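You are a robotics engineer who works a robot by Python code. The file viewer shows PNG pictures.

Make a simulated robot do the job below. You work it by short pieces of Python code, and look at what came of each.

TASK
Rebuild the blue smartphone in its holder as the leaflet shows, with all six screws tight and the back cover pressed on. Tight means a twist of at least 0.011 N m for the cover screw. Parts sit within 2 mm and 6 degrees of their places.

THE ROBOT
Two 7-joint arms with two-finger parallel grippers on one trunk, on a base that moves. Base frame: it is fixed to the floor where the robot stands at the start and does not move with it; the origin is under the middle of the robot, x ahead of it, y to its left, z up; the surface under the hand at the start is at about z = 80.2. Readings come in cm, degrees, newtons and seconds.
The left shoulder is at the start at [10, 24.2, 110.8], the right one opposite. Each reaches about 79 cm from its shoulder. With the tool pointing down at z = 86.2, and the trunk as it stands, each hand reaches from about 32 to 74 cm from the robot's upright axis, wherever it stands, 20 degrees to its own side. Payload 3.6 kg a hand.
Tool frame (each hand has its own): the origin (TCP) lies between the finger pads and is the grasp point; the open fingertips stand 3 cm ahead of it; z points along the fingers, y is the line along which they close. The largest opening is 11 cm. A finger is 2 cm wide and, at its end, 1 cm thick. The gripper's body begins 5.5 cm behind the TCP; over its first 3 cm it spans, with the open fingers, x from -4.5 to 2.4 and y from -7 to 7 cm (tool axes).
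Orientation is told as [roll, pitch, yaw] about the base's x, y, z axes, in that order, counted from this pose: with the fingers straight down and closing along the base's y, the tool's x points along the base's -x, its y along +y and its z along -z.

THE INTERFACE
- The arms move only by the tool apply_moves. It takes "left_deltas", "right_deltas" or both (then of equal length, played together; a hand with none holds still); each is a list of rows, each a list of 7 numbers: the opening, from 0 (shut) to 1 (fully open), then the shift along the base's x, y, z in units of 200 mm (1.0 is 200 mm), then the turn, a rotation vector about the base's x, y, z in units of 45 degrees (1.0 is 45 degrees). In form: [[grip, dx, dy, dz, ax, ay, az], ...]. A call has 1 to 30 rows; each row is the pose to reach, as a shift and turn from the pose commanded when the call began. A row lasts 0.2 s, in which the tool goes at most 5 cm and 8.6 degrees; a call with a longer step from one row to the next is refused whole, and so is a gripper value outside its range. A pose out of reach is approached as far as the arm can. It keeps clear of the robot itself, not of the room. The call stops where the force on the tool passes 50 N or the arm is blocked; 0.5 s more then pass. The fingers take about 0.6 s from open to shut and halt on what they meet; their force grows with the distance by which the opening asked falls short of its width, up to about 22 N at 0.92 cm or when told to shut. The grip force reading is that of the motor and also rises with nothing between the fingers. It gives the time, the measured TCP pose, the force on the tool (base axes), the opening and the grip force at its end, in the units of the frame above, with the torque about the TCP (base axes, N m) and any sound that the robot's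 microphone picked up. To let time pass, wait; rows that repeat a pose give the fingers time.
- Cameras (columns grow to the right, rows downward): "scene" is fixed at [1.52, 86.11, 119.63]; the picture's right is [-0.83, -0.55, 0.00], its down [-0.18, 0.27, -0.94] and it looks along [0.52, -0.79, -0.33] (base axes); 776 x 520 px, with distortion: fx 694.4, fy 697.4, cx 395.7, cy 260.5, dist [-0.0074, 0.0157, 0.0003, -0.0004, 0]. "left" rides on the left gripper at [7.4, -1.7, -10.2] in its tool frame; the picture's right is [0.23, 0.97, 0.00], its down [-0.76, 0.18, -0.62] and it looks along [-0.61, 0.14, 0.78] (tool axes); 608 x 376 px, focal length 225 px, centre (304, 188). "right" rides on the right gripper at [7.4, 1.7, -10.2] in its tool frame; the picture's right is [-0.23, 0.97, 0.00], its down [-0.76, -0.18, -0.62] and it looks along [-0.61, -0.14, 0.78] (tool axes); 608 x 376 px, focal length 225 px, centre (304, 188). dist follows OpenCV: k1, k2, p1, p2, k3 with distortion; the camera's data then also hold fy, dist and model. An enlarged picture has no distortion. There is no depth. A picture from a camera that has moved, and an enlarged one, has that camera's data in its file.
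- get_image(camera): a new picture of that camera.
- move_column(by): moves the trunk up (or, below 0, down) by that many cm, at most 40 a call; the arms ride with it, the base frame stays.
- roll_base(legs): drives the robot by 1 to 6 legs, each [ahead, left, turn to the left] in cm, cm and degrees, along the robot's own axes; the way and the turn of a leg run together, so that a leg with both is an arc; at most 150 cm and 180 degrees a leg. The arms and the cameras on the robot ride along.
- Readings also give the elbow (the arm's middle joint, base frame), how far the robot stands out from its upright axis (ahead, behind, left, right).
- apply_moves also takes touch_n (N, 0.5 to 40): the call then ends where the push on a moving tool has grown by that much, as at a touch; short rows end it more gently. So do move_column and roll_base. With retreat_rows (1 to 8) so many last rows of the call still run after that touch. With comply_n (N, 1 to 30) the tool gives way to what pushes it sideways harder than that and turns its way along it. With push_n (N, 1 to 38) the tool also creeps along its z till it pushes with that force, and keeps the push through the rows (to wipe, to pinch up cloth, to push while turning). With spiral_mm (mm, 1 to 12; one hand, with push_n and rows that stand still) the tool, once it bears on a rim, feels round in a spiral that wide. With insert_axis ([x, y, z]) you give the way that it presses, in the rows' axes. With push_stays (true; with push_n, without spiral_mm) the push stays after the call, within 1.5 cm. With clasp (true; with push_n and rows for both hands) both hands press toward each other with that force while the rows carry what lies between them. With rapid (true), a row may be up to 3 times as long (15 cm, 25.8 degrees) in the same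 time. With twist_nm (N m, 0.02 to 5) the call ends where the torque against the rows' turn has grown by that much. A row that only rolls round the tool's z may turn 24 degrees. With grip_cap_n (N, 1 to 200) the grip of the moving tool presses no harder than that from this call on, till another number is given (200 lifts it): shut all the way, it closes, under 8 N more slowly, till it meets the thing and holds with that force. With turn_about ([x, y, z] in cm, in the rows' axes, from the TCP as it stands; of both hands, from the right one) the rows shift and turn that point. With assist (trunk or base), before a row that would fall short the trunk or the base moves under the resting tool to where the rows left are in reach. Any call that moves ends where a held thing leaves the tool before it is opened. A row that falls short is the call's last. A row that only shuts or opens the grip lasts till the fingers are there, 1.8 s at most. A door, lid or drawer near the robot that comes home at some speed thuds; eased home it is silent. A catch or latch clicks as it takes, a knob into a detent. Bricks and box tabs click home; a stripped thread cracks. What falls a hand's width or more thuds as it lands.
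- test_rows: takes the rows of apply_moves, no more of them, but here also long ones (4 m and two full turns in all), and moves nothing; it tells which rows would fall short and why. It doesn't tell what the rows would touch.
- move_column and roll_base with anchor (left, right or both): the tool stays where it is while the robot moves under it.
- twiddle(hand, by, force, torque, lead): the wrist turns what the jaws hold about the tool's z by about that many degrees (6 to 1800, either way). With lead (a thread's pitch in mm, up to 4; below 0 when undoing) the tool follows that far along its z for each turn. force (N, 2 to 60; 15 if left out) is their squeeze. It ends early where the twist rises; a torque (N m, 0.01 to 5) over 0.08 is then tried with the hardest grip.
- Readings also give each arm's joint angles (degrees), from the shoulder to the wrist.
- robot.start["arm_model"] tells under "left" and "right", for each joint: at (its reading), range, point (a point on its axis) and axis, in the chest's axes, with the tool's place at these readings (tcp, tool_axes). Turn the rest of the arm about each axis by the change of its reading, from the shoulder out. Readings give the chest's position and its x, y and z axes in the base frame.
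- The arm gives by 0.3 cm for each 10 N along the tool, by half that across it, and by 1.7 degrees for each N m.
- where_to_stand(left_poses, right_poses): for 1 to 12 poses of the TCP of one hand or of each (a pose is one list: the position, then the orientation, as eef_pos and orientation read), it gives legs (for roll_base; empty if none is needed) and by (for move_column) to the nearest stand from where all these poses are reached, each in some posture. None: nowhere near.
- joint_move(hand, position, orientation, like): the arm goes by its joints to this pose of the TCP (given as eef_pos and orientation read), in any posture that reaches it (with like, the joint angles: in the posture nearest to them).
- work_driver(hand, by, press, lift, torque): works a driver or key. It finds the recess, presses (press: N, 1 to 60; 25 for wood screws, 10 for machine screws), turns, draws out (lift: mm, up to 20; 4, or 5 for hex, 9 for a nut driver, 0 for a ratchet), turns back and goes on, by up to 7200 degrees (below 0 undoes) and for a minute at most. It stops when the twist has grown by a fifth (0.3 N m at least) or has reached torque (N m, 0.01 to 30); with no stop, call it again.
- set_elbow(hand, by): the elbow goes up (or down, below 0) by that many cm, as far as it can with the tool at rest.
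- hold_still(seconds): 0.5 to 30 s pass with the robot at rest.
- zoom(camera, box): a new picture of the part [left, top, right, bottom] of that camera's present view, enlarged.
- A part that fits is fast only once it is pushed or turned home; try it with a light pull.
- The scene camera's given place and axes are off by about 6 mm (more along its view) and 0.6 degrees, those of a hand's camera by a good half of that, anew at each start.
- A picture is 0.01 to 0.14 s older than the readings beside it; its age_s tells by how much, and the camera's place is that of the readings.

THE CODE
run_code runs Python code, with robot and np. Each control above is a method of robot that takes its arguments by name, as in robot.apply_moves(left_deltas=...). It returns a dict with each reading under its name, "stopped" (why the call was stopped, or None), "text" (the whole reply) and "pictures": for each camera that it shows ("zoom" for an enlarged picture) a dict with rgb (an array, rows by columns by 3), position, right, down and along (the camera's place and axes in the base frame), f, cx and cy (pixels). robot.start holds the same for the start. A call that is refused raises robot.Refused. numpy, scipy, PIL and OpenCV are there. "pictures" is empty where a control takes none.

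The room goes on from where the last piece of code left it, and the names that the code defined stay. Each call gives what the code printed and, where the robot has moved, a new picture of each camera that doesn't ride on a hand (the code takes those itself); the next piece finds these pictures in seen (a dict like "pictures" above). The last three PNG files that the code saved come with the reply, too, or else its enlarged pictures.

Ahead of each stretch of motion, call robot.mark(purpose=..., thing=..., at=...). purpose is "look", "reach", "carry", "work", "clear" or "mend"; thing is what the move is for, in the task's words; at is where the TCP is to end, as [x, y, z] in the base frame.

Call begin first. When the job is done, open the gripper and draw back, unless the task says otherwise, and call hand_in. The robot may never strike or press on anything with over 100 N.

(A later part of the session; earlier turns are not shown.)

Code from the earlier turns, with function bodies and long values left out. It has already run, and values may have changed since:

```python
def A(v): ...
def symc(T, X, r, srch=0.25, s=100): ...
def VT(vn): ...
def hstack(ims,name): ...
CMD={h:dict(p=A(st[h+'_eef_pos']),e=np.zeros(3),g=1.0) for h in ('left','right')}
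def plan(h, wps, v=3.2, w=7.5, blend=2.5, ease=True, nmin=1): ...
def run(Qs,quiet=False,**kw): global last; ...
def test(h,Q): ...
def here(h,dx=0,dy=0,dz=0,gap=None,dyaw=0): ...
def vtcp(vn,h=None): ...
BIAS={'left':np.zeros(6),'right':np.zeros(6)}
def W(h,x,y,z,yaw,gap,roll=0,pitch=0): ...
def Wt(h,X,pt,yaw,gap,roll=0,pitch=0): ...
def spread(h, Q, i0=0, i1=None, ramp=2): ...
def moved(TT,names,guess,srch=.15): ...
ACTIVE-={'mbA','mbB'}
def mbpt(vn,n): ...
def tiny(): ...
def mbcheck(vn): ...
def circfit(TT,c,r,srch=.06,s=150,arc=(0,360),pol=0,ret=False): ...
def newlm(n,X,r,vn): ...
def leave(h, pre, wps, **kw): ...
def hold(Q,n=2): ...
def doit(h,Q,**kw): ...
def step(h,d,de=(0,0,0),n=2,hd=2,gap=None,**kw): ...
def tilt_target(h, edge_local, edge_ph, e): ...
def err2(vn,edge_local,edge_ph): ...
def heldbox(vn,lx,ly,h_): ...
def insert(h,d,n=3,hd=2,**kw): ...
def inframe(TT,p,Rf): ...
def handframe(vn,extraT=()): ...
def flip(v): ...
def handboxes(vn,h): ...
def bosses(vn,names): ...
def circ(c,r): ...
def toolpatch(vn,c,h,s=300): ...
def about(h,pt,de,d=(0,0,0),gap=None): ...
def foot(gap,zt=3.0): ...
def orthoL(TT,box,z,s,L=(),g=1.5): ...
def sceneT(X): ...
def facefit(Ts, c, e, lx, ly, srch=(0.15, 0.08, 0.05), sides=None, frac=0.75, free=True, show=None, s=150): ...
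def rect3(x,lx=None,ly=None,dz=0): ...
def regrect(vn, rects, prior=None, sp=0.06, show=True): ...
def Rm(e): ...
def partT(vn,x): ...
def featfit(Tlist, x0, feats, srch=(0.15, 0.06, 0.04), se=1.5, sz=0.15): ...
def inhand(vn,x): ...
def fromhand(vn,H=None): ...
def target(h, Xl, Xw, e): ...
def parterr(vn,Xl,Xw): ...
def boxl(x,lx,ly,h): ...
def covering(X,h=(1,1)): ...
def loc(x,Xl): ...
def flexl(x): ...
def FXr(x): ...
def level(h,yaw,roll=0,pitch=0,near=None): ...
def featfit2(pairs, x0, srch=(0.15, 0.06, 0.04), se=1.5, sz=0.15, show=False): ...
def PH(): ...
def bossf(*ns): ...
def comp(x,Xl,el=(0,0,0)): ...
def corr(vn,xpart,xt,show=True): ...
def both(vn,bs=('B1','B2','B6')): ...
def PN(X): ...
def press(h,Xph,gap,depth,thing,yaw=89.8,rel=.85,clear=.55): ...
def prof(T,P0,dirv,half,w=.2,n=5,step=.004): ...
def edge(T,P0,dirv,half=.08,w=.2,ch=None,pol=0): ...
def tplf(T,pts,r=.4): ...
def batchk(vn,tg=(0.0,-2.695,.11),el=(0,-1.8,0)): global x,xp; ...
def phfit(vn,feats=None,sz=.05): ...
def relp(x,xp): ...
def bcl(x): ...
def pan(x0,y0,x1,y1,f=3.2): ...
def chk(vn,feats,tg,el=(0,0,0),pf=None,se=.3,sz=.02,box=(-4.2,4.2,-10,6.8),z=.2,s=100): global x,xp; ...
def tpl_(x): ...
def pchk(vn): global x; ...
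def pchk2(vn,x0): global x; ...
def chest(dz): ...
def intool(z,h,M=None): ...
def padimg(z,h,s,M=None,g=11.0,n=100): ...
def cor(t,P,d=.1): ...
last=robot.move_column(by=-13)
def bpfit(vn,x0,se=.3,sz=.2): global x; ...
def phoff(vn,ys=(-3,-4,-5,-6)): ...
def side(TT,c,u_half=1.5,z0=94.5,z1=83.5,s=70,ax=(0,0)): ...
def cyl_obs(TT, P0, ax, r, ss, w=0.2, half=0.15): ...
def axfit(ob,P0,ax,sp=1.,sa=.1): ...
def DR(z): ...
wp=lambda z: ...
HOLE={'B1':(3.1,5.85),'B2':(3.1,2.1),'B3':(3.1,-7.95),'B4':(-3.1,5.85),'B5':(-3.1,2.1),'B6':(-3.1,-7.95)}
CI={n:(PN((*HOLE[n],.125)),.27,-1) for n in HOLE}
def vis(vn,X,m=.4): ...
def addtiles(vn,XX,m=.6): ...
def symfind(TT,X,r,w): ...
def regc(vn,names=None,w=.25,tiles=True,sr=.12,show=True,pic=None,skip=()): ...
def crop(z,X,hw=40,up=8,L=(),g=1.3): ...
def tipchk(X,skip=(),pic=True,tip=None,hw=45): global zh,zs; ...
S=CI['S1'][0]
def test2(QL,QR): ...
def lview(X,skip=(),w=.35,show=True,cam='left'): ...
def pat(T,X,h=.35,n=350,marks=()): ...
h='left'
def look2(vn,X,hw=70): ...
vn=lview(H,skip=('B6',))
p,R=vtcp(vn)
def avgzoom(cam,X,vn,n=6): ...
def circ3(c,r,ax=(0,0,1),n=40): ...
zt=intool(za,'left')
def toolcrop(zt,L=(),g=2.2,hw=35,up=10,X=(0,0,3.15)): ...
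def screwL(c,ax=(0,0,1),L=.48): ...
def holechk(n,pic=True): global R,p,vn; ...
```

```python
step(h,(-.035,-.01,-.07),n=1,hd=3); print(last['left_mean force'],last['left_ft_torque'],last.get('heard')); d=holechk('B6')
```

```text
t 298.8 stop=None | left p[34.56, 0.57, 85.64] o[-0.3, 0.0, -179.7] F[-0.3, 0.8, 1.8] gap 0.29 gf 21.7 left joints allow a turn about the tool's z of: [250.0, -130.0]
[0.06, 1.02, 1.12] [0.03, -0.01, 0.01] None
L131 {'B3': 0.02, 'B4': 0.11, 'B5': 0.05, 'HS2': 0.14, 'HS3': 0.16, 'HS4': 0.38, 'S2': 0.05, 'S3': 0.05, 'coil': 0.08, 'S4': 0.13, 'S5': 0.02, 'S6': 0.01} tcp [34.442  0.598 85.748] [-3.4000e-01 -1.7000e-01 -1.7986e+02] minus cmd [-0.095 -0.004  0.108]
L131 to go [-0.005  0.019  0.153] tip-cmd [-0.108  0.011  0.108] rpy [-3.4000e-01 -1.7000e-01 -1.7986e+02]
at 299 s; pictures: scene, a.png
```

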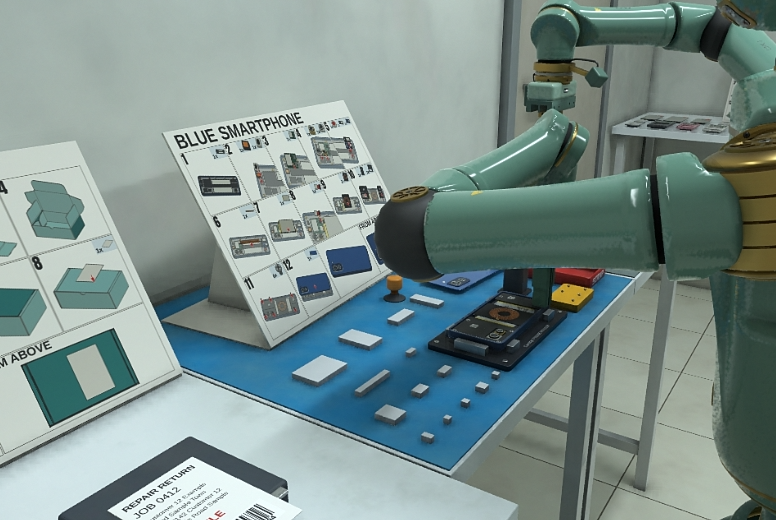

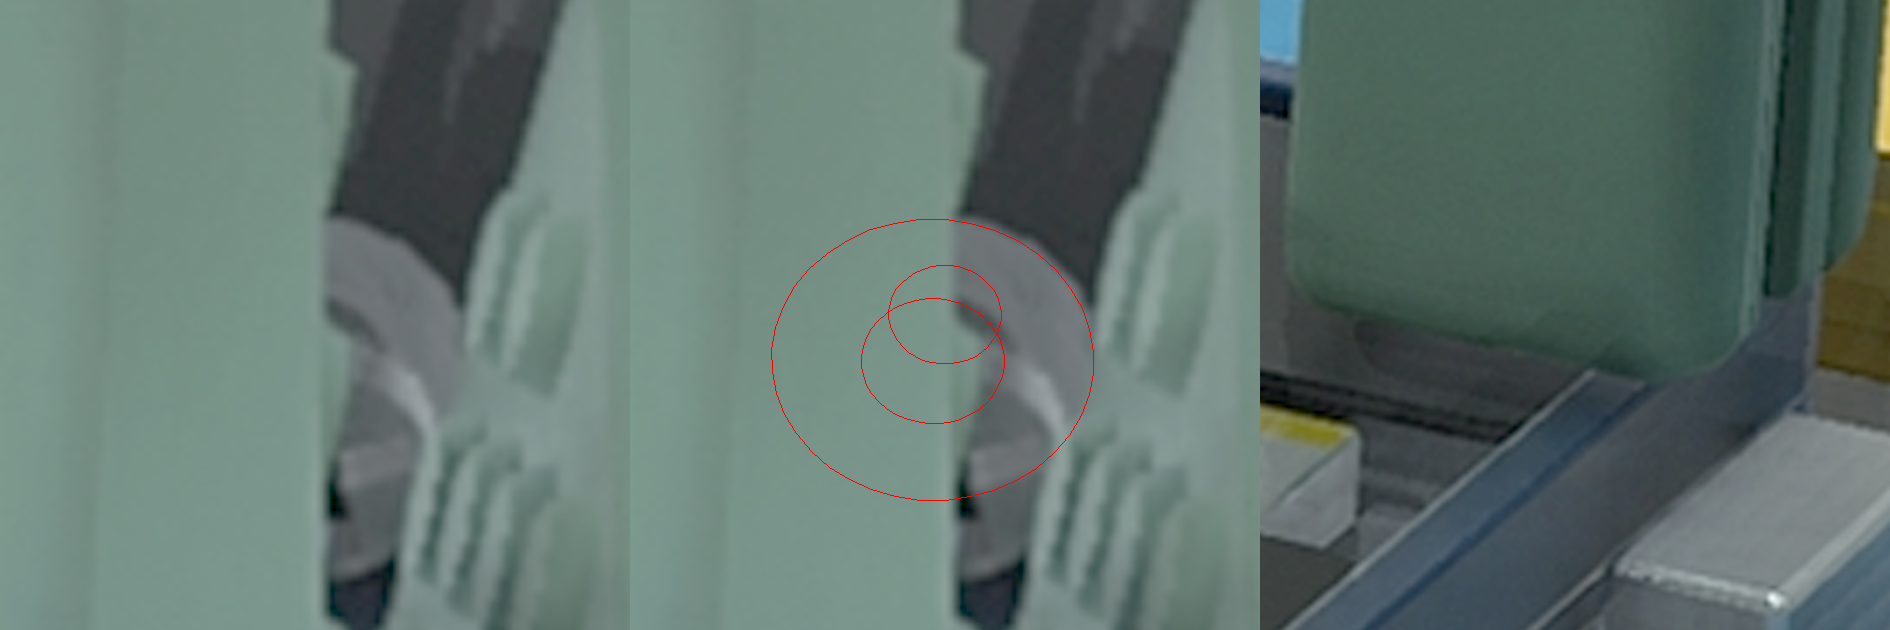

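```python
def turnrows(h,pt,ang,n,dz=0):
    vel=np.minimum(1,np.minimum((np.arange(n)+1)/2,(n-np.arange(n))/2)); u=np.cumsum(vel)/vel.sum()
    return A([about(h,pt,(0,0,ang*k),(0,0,dz*k)) for k in u])
robot.mark(purpose='work',thing='screw',at=CMD[h]['p'].tolist())
ST=A([-.04,-.01,3.35])
Q=hold(turnrows(h,ST,-180,11,dz=-.01),1); print(test(h,Q))
run({h:Q},rapid=True); print(last['left_ft_torque'],last.get('heard')); d=holechk('B6')
```

```text
every row is in reach
t 301.5 stop=None | left p[34.43, 0.73, 85.66] o[0.0, 0.4, -0.3] F[-1.1, 1.0, 4.3] gap 0.29 gf 22.0 left joints allow a turn about the tool's z of: [70.0, -310.0]
[0.01, 0.06, 0.06] None
L132 {'B1': 0.09, 'B2': 0.08, 'B3': 0.21, 'B4': 0.04, 'B5': 0.03, 'HS2': 0.13, 'HS3': 0.09, 'HS4': 0.18, 'S2': 0.03, 'S3': 0.07, 'coil': 0.08, 'S4': 0.05, 'S5': 0.03, 'S6': 0.06} tcp [34.356  0.639 85.747] [-0.2   0.22 -0.13] minus cmd [-0.107  0.006  0.117]
L132 to go [0.014 0.03  0.134] tip-cmd [-0.117 -0.     0.117] rpy [-0.2   0.22 -0.13]
at 301 s; pictures: scene, a.png
```

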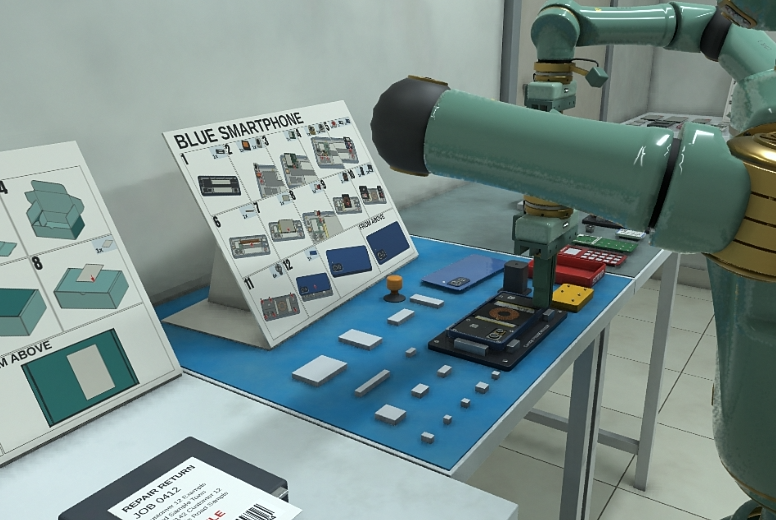

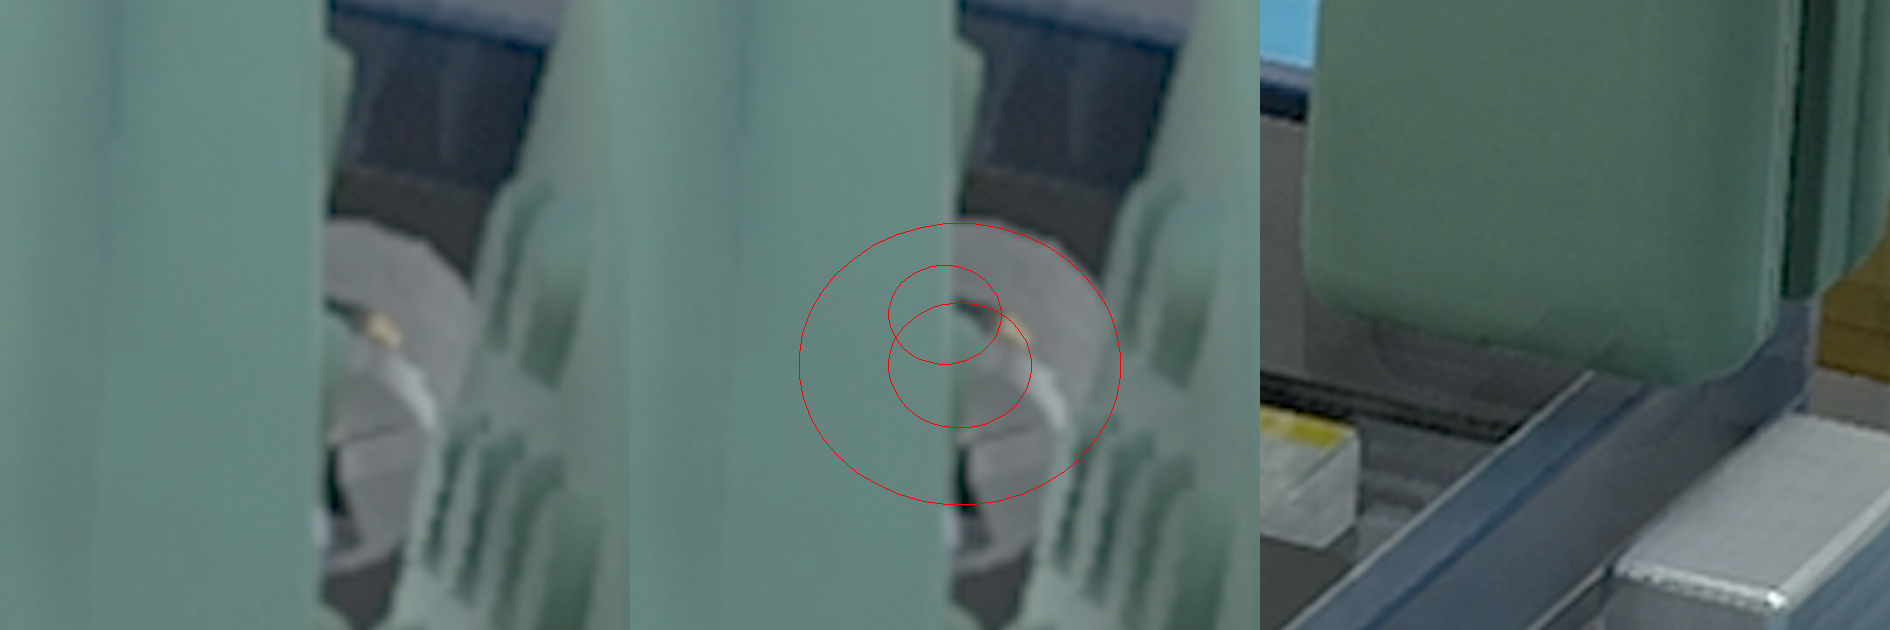

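```python
robot.mark(purpose='clear',thing='screw',at=(CMD[h]['p']+[0,0,1]).tolist())
run({h:A([here(h,0,0,.04,gap=1.3),here(h,0,0,.3,gap=1.3),here(h,0,0,.8,gap=1.3),here(h,0,0,1.2,gap=1.3)])}); print(last.get('heard'))
def scheck(n,cam='left',z=.47):
    global vn
    H=CI[n][0]; vn=lview(H,skip=(n,),cam=cam); X=PN((*HOLE[n],z)); za=avgzoom(cam,H,vn,3)
    zz=[sceneT(H)[0] for i in range(4)]; zs=dict(zz[0]); zs['rgb']=np.mean([z_['rgb'].astype(float) for z_ in zz],0).astype(np.uint8)
    L=[circ3(H,.27),circ3(X,.2)]
    hstack([crop(za,H+[0,0,.15],hw=45,up=7,g=1.6,L=L),crop(zs,H+[0,0,.15],hw=21,up=15,g=1.6),crop(zs,H+[0,0,.15],hw=21,up=15,g=1.6,L=L)],'a.png')
scheck('B6')
```

```text
t 303.2 stop=None | left p[34.63, 0.58, 86.81] o[0.0, 0.4, 0.0] F[0.2, -0.5, -0.4] gap 1.3 gf 0.0 left joints allow a turn about the tool's z of: [70.0, -310.0]
None
L133 {'B1': 0.05, 'B2': 0.1, 'B4': 0.03, 'B5': 0.06, 'HS2': 0.18, 'HS3': 0.07, 'HS4': 0.14, 'S2': 0.05, 'S3': 0.06, 'coil': 0.03, 'S4': 0.09, 'S5': 0.02, 'S6': 0.01} tcp [34.384  0.667 86.916] [-0.11  0.36 -0.09] minus cmd [-0.079  0.034  0.086]
at 303 s; pictures: scene, a.png
```

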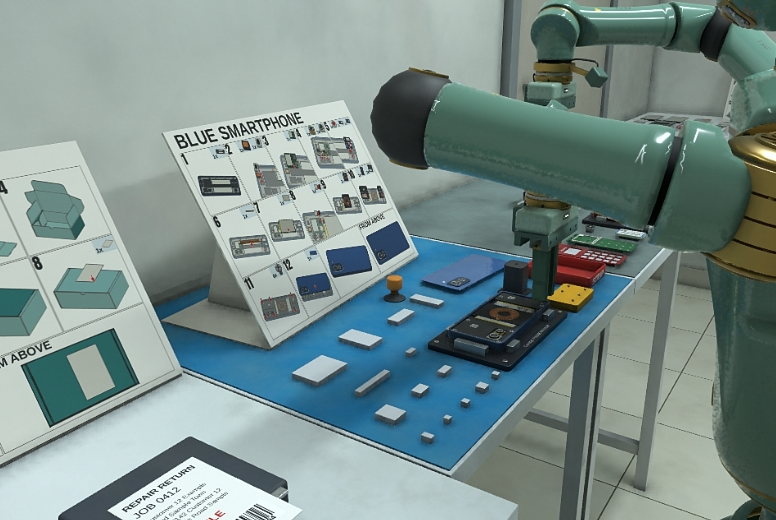

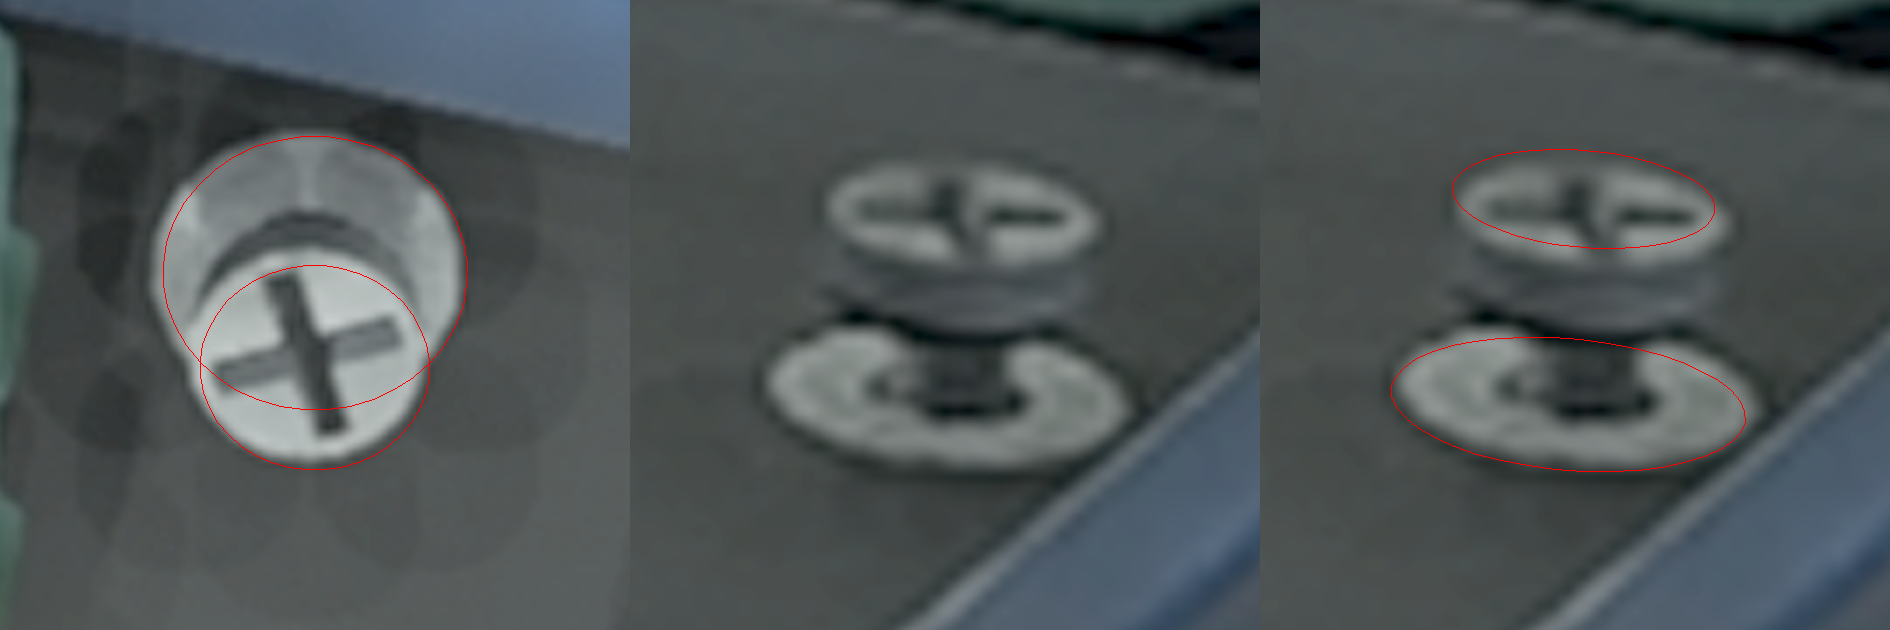

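```python
CI['H1']=(A([34.727,-5.821,81.445]),.093,1)
CI['len1']=(PN((-1.91,4.645,.25)),.21,0); CI['len2']=(PN((-1.9,3.0,.25)),.165,0)
del CI['B6']; HP={n:PN((*HOLE[n],.125)) for n in HOLE}
BIAS['left']=A([.11,-.015,-.08,0,0,.1])
def gopick(n):
    global S,vn,p,R
    S=CI[n][0]; robot.mark(purpose='reach',thing='screw',at=[S[0],S[1],84.62])
    zt_=81.7+2.925; f=lambda dz:W('left',S[0],S[1],zt_+dz,90,1.15)
    c=CMD['left']['p']; u=(S-c)[:2]; u/=np.linalg.norm(u)
    Q=plan('left',[np.r_[c[:2]+u*1.2,87.6,here('left')[3:6],1.15],np.r_[f(2.6)[:2]-u*.8,f(2.6)[2:]],f(.7)],blend=1.5); Q=spread('left',Q,0,len(Q)-1)
    Q=np.concatenate([Q,[f(.35),f(.12),f(0),f(0),f(0)]]); doit('left',Q)
    pickview(n)
def pickview(n):
    global vn,p,R,SI
    vn=lview(S,skip=(n,)); p,R=vtcp(vn); X0,q=symc(VT(vn),S,.22,.15); SI=R.T@(S-p); print('screw in tool',np.round(SI,3),'seen',np.round(X0-S,3),round(q,2)); look2(vn,S)
gopick('S4')
```

```text
t 307.5 stop=None | left p[32.31, -5.83, 84.54] o[0.2, 0.0, 90.0] F[0.6, 0.7, -0.6] gap 1.26 gf 0.0 left joints allow a turn about the tool's z of: [160.0, -210.0]
L134 {'HS3': 0.04, 'HS4': 0.07, 'S2': 0.18, 'S3': 0.05, 'S5': 0.05, 'S6': 0.09, 'H1': 0.07} tcp [32.123 -5.858 84.647] [ 0.1   0.   89.74] minus cmd [-0.115 -0.029  0.102]
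screw in tool [-0.044 -0.01   2.947] seen [0.003 0.008 0.   ] 0.76
at 308 s; pictures: scene, a.png
```

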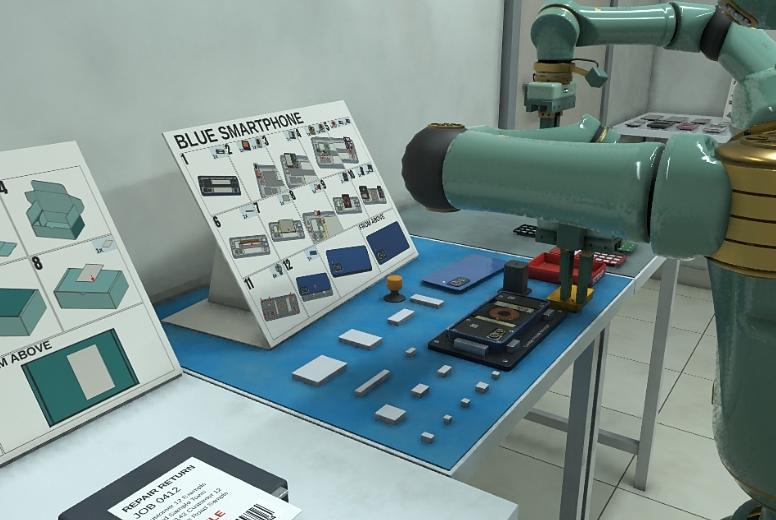

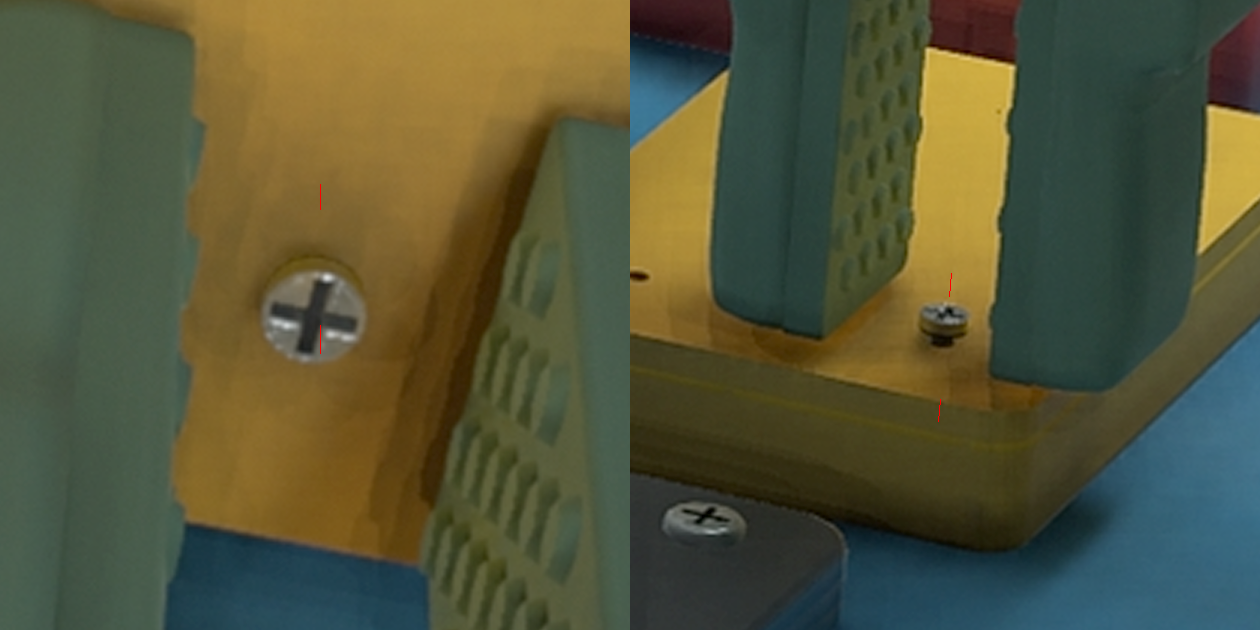

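```python
def pinch(n,d=(0,0,0)):
    global vn,p,R,SI,zt
    run({'left':A([here('left',*d,gap=.8),here('left',*d,gap=.1),here('left',*d,gap=.1)])})
    vn=lview(S,skip=(n,)); p,R=vtcp(vn); SI=R.T@(S-p); print('block axis / head top in tool',np.round(SI,3))
    zt=intool(avgzoom('left',p+R@A([0,0,3.2]),vn,4),'left')
    hstack([toolcrop(zt,hw=30,g=1.5),toolcrop(zt,screwL((SI[0],0,SI[2])),hw=30,g=1.5)],'a.png')
pinch('S4',(0,0,-.04))
```

```text
t 308.5 stop=None | left p[32.34, -5.78, 84.53] o[0.3, 0.0, 90.0] F[-0.4, -0.2, -0.3] gap 0.31 gf 22.2 left joints allow a turn about the tool's z of: [160.0, -210.0]
L135 {'B3': 0.02, 'HS3': 0.03, 'HS4': 0.07, 'S2': 0.04, 'S3': 0.02, 'S5': 0.01, 'S6': 0.05, 'H1': 0.11} tcp [32.152 -5.798 84.621] [1.800e-01 1.000e-02 8.971e+01] minus cmd [-0.086  0.031  0.116]
block axis / head top in tool [0.016 0.015 2.921]
at 309 s; pictures: scene, a.png
```

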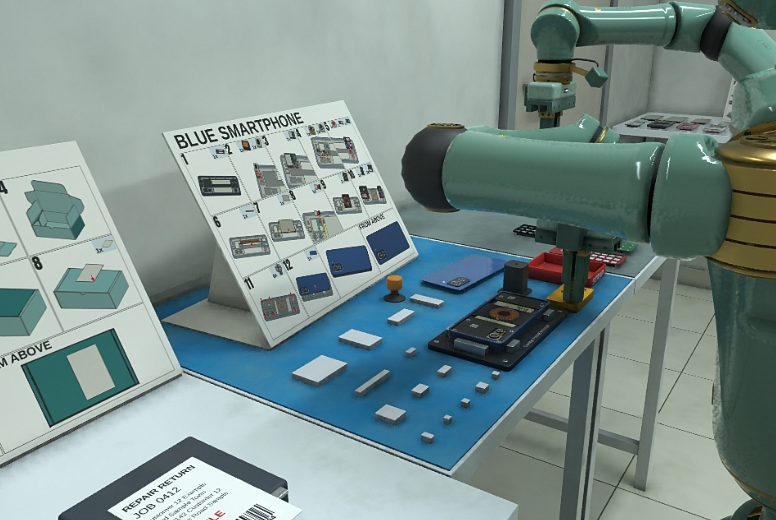

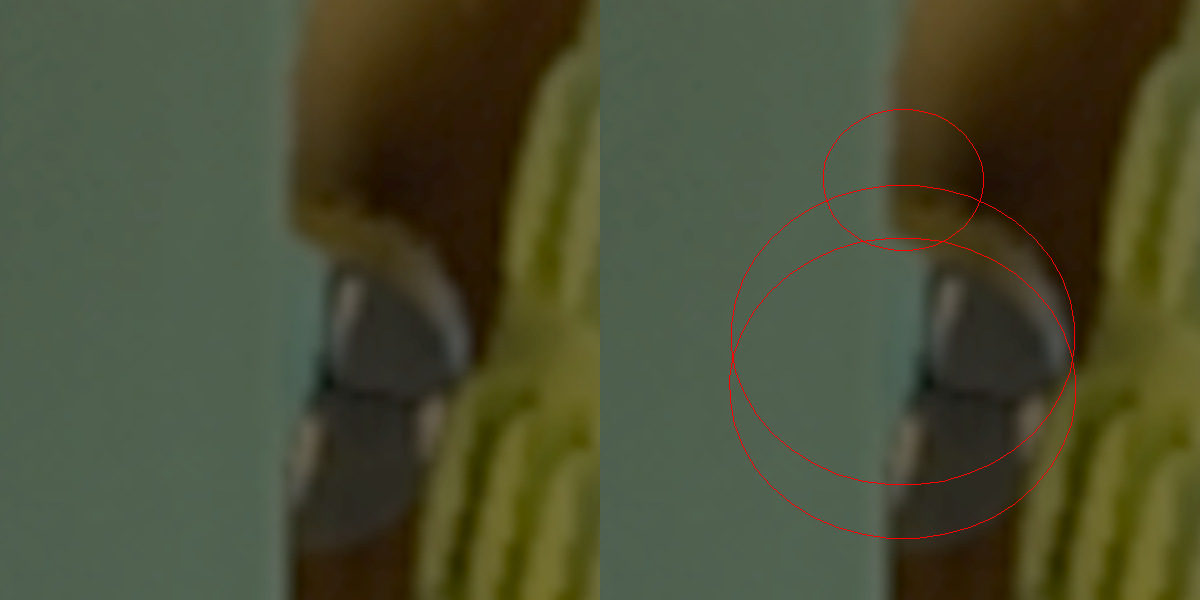

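```python
def carry(n,hole,st,above=.17):
    global ST
    ST=A(st); X=CI.pop(n)[0]; ACTIVE.discard(n); CI['H'+n[1]]=(A([X[0],X[1],81.445]),.093,1)
    H=HP[hole]; robot.mark(purpose='carry',thing='screw',at=[H[0],H[1],85.78])
    f=lambda dz:Wt('left',H+[0,0,dz],ST,180,.1)
    c=CMD['left']['p']; u=(H-c)[:2]; u/=np.linalg.norm(u)
    Q=leave('left',[(0,0,.15),(0,0,.4),(0,0,.9)],[here('left',*(u*.5),2.9),np.r_[f(1.9)[:2]-u*.7,f(1.9)[2:]],f(.8)],blend=1.5)
    Q=spread('left',Q,2,len(Q)-1); Q=np.concatenate([Q,[f(.45),f(above+.08),f(above),f(above),f(above)]]); doit('left',Q)
    return holechk(hole)
d=carry('S4','B3',(-.01,-.005,3.40))
```

```text
t 313.6 stop=None | left p[40.76, 0.69, 86.06] o[-0.1, -0.2, -179.7] F[0.4, -0.7, 0.6] gap 0.31 gf 22.2 left joints allow a turn about the tool's z of: [230.0, -140.0]
L136 {'B1': 0.06, 'B2': 0.05, 'B4': 0.03, 'B5': 0.01, 'HS1': 0.27, 'HS3': 0.16, 'HS4': 0.22, 'S2': 0.05, 'S3': 0.04, 'coil': 0.03, 'S5': 0.21, 'S6': 0.03, 'H1': 0.05, 'len1': 0.12, 'len2': 0.05} tcp [40.698  0.614 86.109] [-1.6000e-01 -2.6000e-01 -1.7991e+02] minus cmd [-0.019  0.009  0.088]
L136 to go [-0.075 -0.004 -0.178] tip-cmd [-0.035  0.019  0.088] rpy [-1.6000e-01 -2.6000e-01 -1.7991e+02]
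at 314 s; pictures: scene, a.png
```

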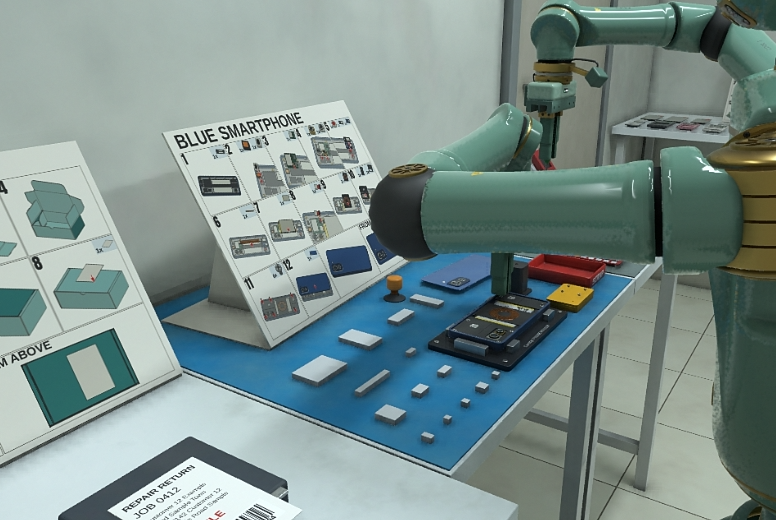

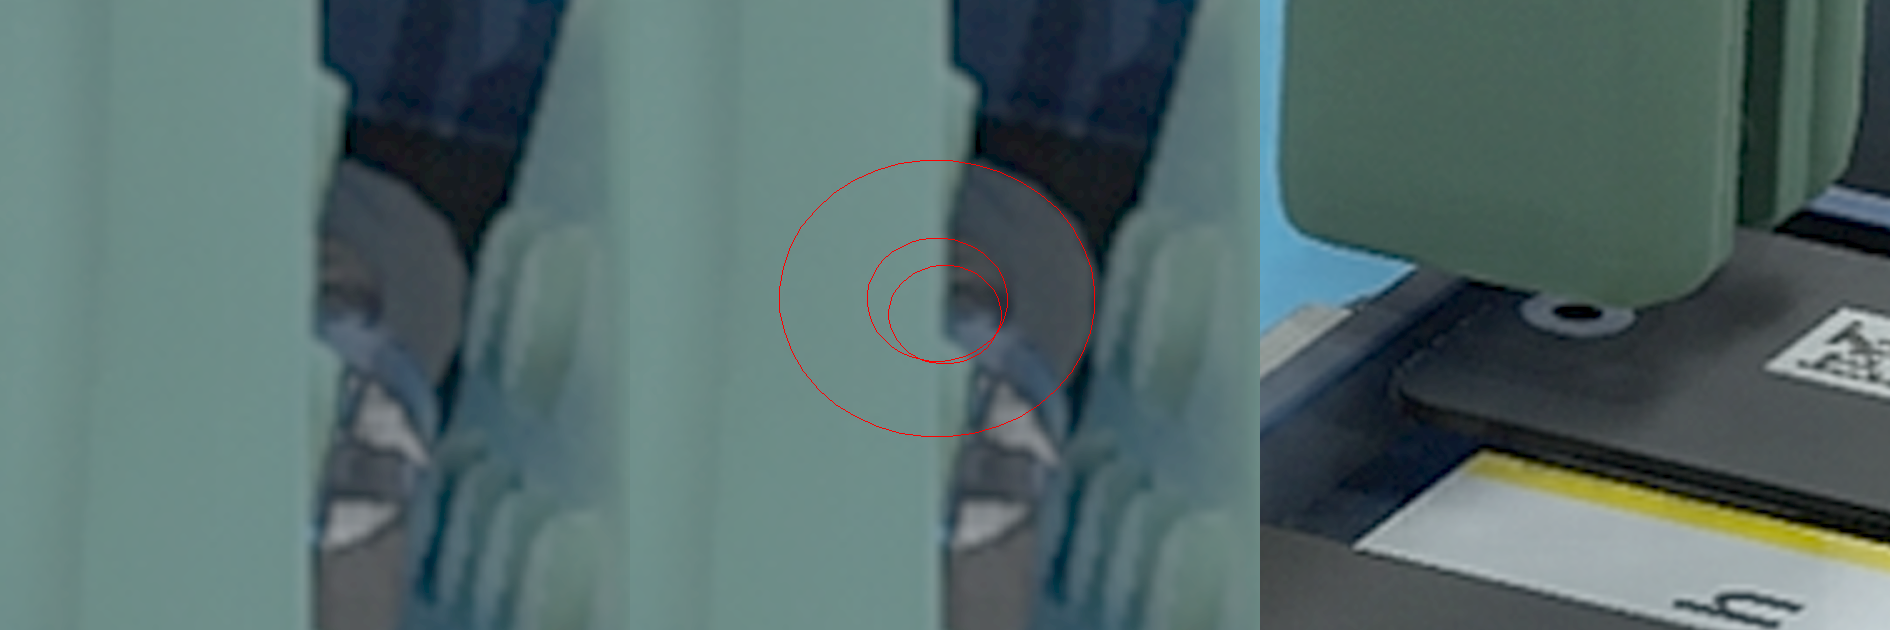

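```python
ST=A([0,-.005,3.41])
step(h,(-.03,0,-.22),n=2,hd=2); print(last['left_mean force'],last.get('heard')); d=holechk('B3')
```

```text
t 314.5 stop=None | left p[40.75, 0.64, 85.85] o[-0.1, -0.2, -179.9] F[-1.2, 0.8, 0.5] gap 0.31 gf 21.9 left joints allow a turn about the tool's z of: [230.0, -140.0]
[-0.62, -0.14, 0.38] None
L137 {'B1': 0.07, 'B2': 0.07, 'B4': 0.04, 'B5': 0.03, 'HS1': 0.26, 'HS3': 0.19, 'S2': 0.02, 'S3': 0.02, 'coil': 0.03, 'S5': 0.04, 'S6': 0.12, 'H1': 0.01, 'len1': 0.12, 'len2': 0.04} tcp [40.649  0.594 85.899] [  -0.19   -0.35 -179.88] minus cmd [-0.038 -0.012  0.098]
L137 to go [-0.031  0.015  0.042] tip-cmd [-0.059 -0.     0.098] rpy [  -0.19   -0.35 -179.88]
at 315 s; pictures: scene, a.png
```

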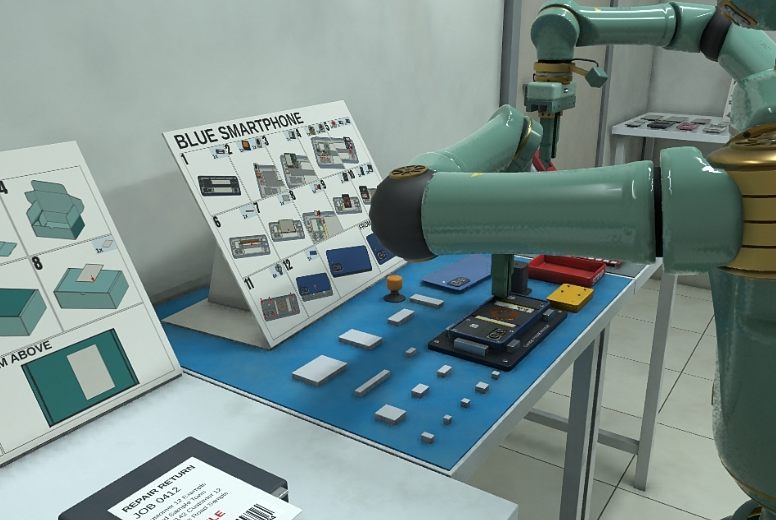

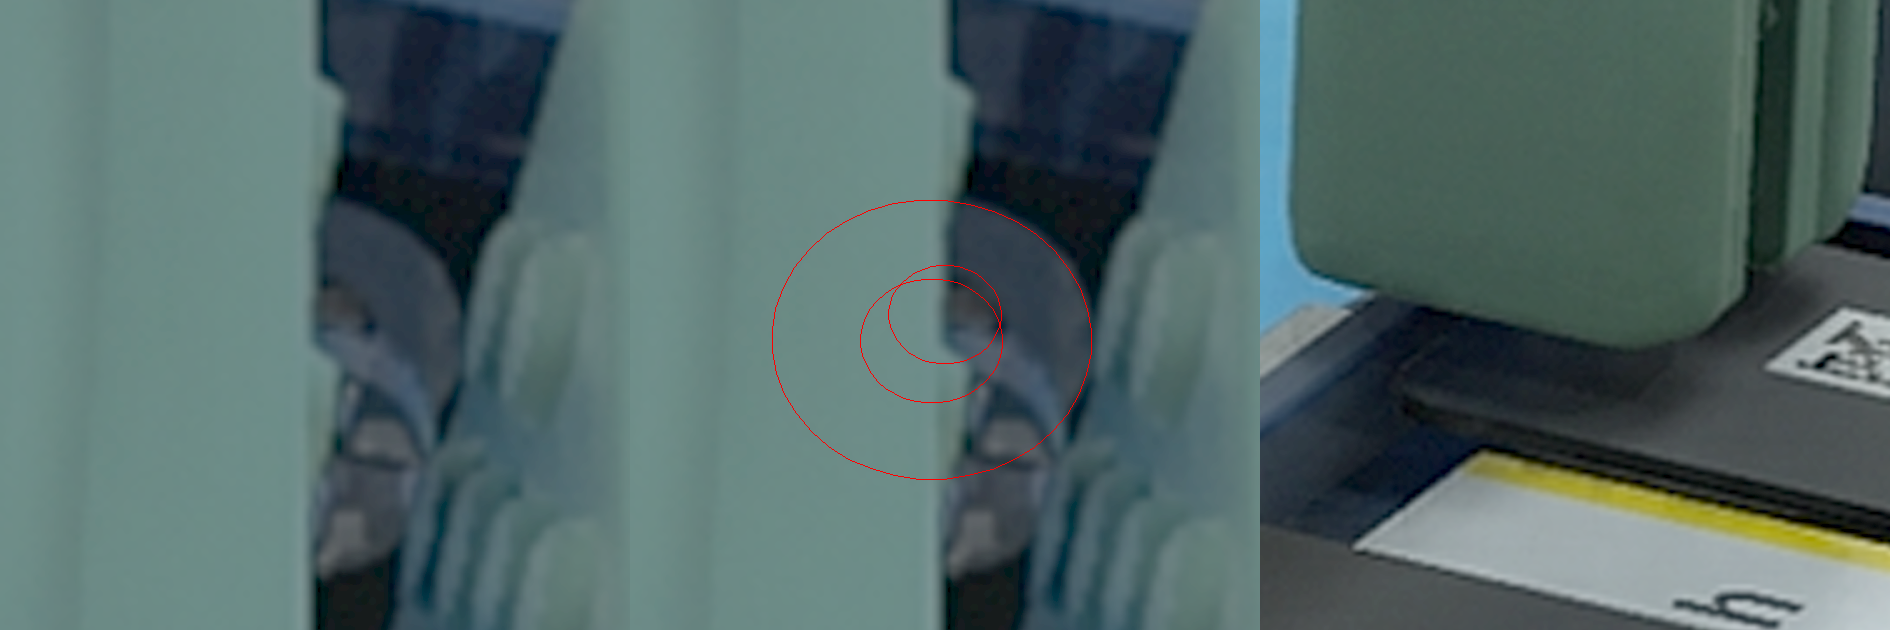

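```python
def seat(hole,d):
    step('left',d,n=1,hd=2); print('push',last['left_mean force'],last.get('heard'))
    d=holechk(hole,pic=False)
    if d[2]<.095 or np.linalg.norm(d[:2])>.07: holechk(hole); print('NOT IN'); return False
    return turnin(hole,d)
def turnin(hole,d):
    h='left'; robot.mark(purpose='work',thing='screw',at=CMD[h]['p'].tolist())
    Q=hold(turnrows(h,ST,-180,11,dz=-.02),1); t=test(h,Q); assert 'every row' in t,t
    run({h:Q},rapid=True); print(last['left_ft_torque'],last.get('heard')); d=holechk(hole,pic=False)
    if d[2]<.095 or np.linalg.norm(d[:2])>.09: holechk(hole); print('CHECK'); return False
    return letgo(hole)
def letgo(hole):
    h='left'; robot.mark(purpose='clear',thing='screw',at=(CMD[h]['p']+[0,0,1]).tolist())
    run({h:A([here(h,0,0,.04,gap=1.3),here(h,0,0,.3,gap=1.3),here(h,0,0,.8,gap=1.3),here(h,0,0,1.2,gap=1.3)])}); print(last.get('heard'))
    scheck(hole,z=.44); del CI[hole]; return True
seat('B3',(-.02,.005,-.12))
```

```text
t 315.3 stop=None | left p[40.74, 0.66, 85.71] o[-0.1, -0.2, -179.7] F[-0.4, 0.2, -0.5] gap 0.29 gf 21.7 left joints allow a turn about the tool's z of: [230.0, -140.0]
push [-0.56, 0.0, -0.25] None
L138 to go [0.012 0.007 0.188] tip-cmd [-0.082  0.003  0.072] rpy [-1.7000e-01 -3.6000e-01 -1.7987e+02]
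t 317.9 stop=None | left p[40.74, 0.68, 85.71] o[-0.1, 0.3, 0.0] F[-1.7, 0.5, -0.3] gap 0.25 gf 22.1 left joints allow a turn about the tool's z of: [50.0, -320.0]
[0.02, 0.0, 0.01] None
L139 to go [ 0.015 -0.004  0.172] tip-cmd [-0.085  0.014  0.108] rpy [-0.44  0.2   0.62]
t 319.2 stop=None | left p[40.92, 0.67, 86.9] o[0.0, 0.0, -0.1] F[-0.3, -0.3, -0.7] gap 1.29 gf 0.1 left joints allow a turn about the tool's z of: [50.0, -320.0]
None
L140 {'B1': 0.08, 'B2': 0.1, 'B4': 0.06, 'B5': 0.06, 'HS1': 0.19, 'HS2': 0.2, 'HS3': 0.09, 'S2': 0.03, 'coil': 0.11, 'H1': 0.07, 'len1': 0.1, 'len2': 0.1} tcp [40.756  0.606 86.9  ] [-0.14  0.19 -0.16] minus cmd [ 0.088 -0.014  0.039]
at 319 s; pictures: scene, a.png
```

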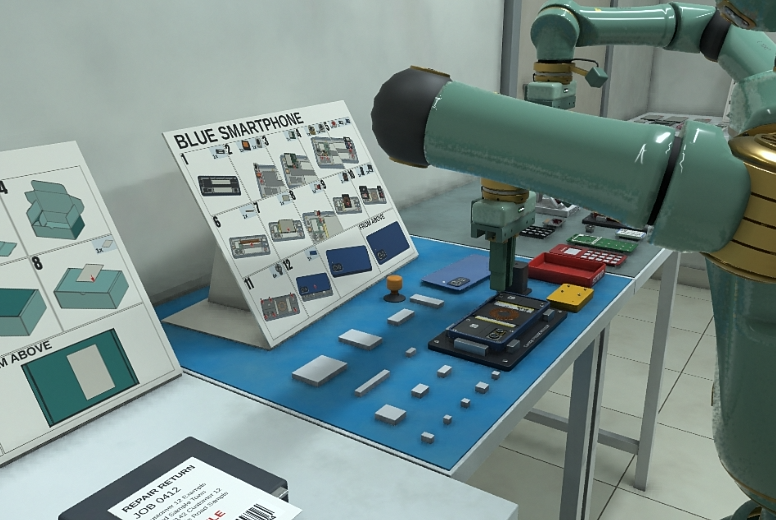

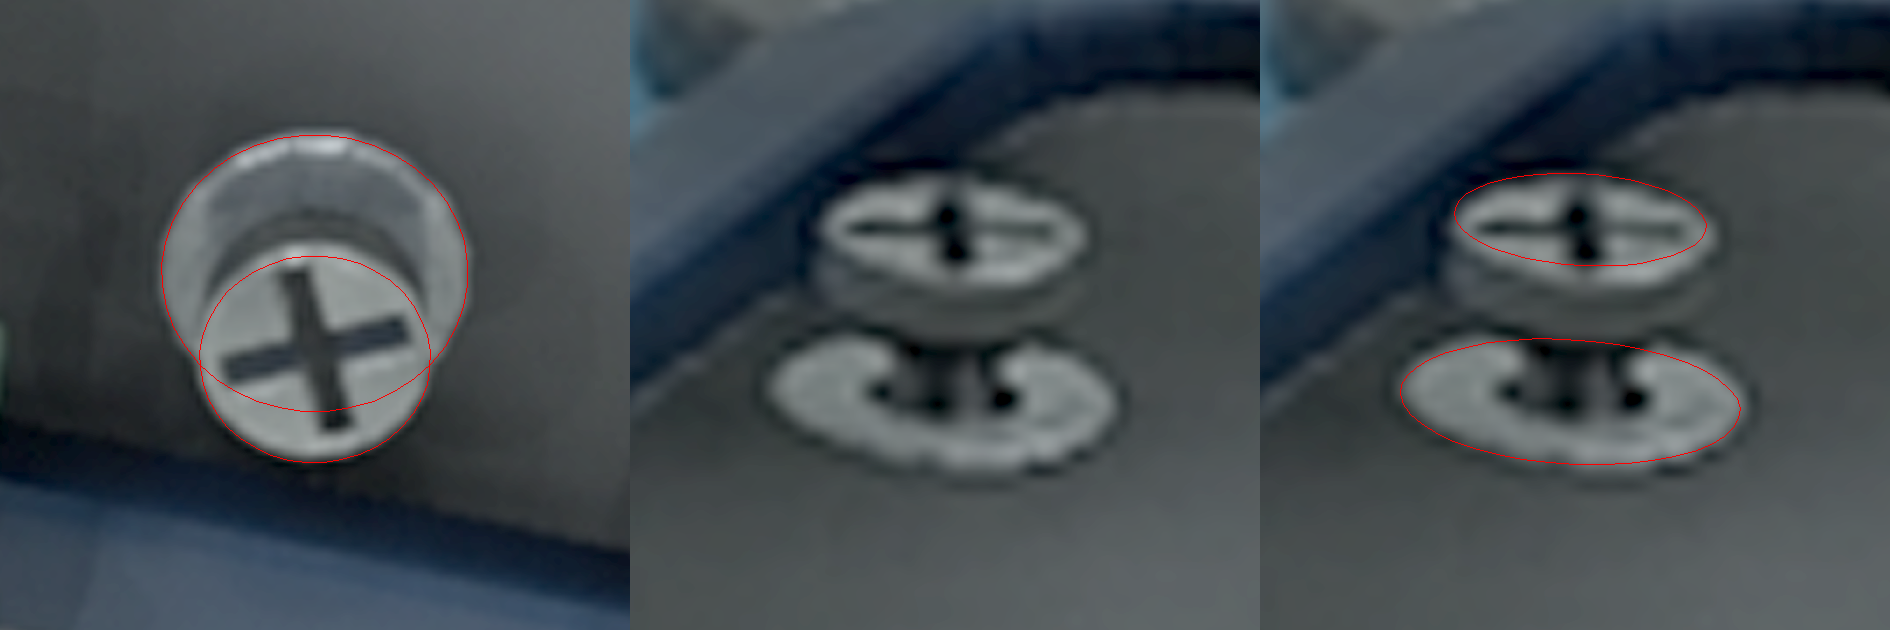

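```python
BIAS['left']=A([.10,-.005,-.11,0,0,.1])
gopick('S2')
```

```text
t 323.5 stop=None | left p[34.93, -8.39, 84.48] o[0.0, 0.0, 89.8] F[0.4, -1.2, 0.2] gap 1.29 gf 0.0 left joints allow a turn about the tool's z of: [160.0, -210.0]
L141 {'HS3': 0.06, 'HS4': 0.22, 'S3': 0.07, 'S5': 0.07, 'S6': 0.04, 'H1': 0.11, 'H4': 0.09} tcp [34.659 -8.384 84.552] [-1.000e-01  7.000e-02  8.967e+01] minus cmd [-0.161  0.042  0.037]
screw in tool [ 0.033 -0.056  2.853] seen [ 0.004 -0.004  0.   ] 0.76
at 324 s; pictures: scene, a.png
```

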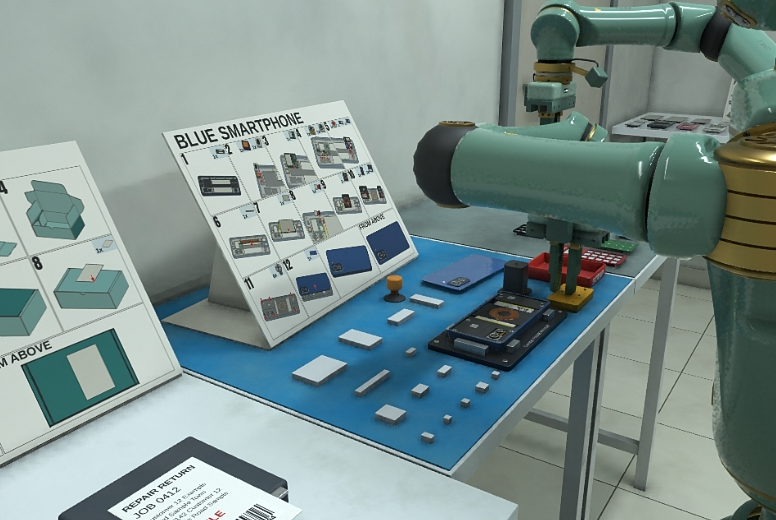

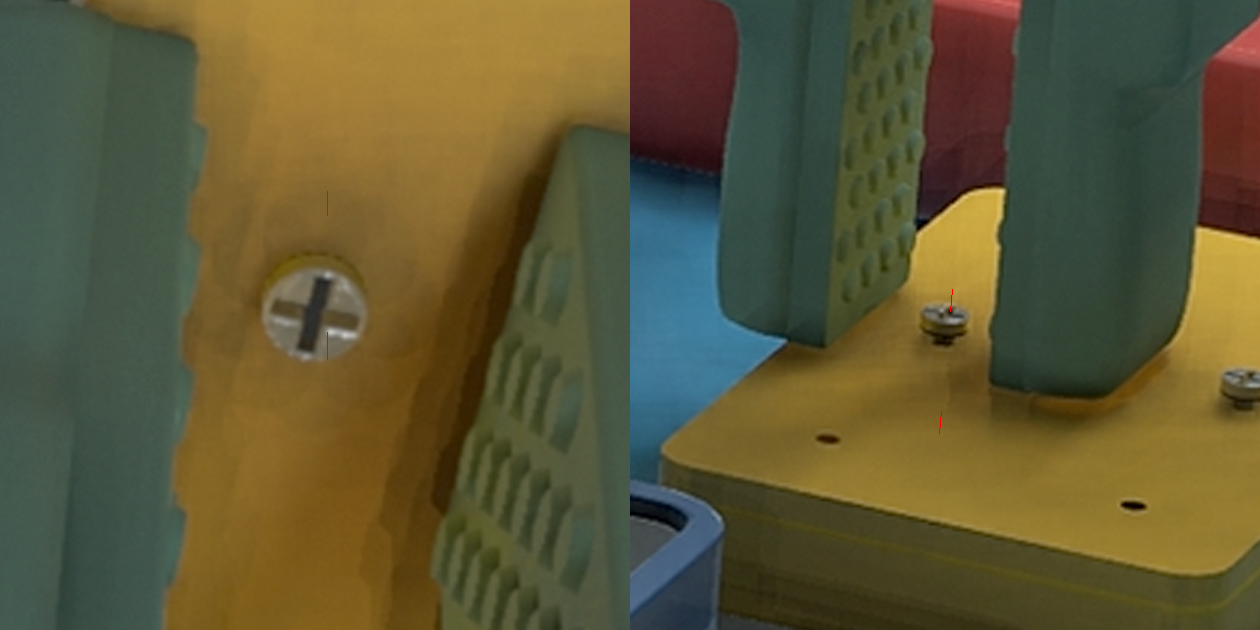

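```python
def pinch(n,d=(0,0,0),pre=1):
    global vn,p,R,SI,zt
    run({'left':A([here('left',*d,gap=.8)]*pre+[here('left',*d,gap=.1),here('left',*d,gap=.1)])})
    vn=lview(S,skip=(n,)); p,R=vtcp(vn); SI=R.T@(S-p); print('block axis / head top in tool',np.round(SI,3))
    zt=intool(avgzoom('left',p+R@A([0,0,3.2]),vn,4),'left')
    hstack([toolcrop(zt,hw=30,g=1.5),toolcrop(zt,screwL((SI[0],0,SI[2])),hw=30,g=1.5)],'a.png')
pinch('S2',(.03,-.01,.06),pre=2)
```

```text
t 324.9 stop=None | left p[34.89, -8.35, 84.6] o[0.2, -0.1, 90.0] F[0.1, 0.3, -0.4] gap 0.28 gf 21.7 left joints allow a turn about the tool's z of: [160.0, -210.0]
L142 {'HS3': 0.02, 'S3': 0.07, 'S5': 0.04, 'H1': 0.01} tcp [34.691 -8.388 84.658] [3.000e-02 2.000e-02 8.998e+01] minus cmd [-0.159  0.048  0.083]
block axis / head top in tool [ 0.032 -0.03   2.958]
at 325 s; pictures: scene, a.png
```

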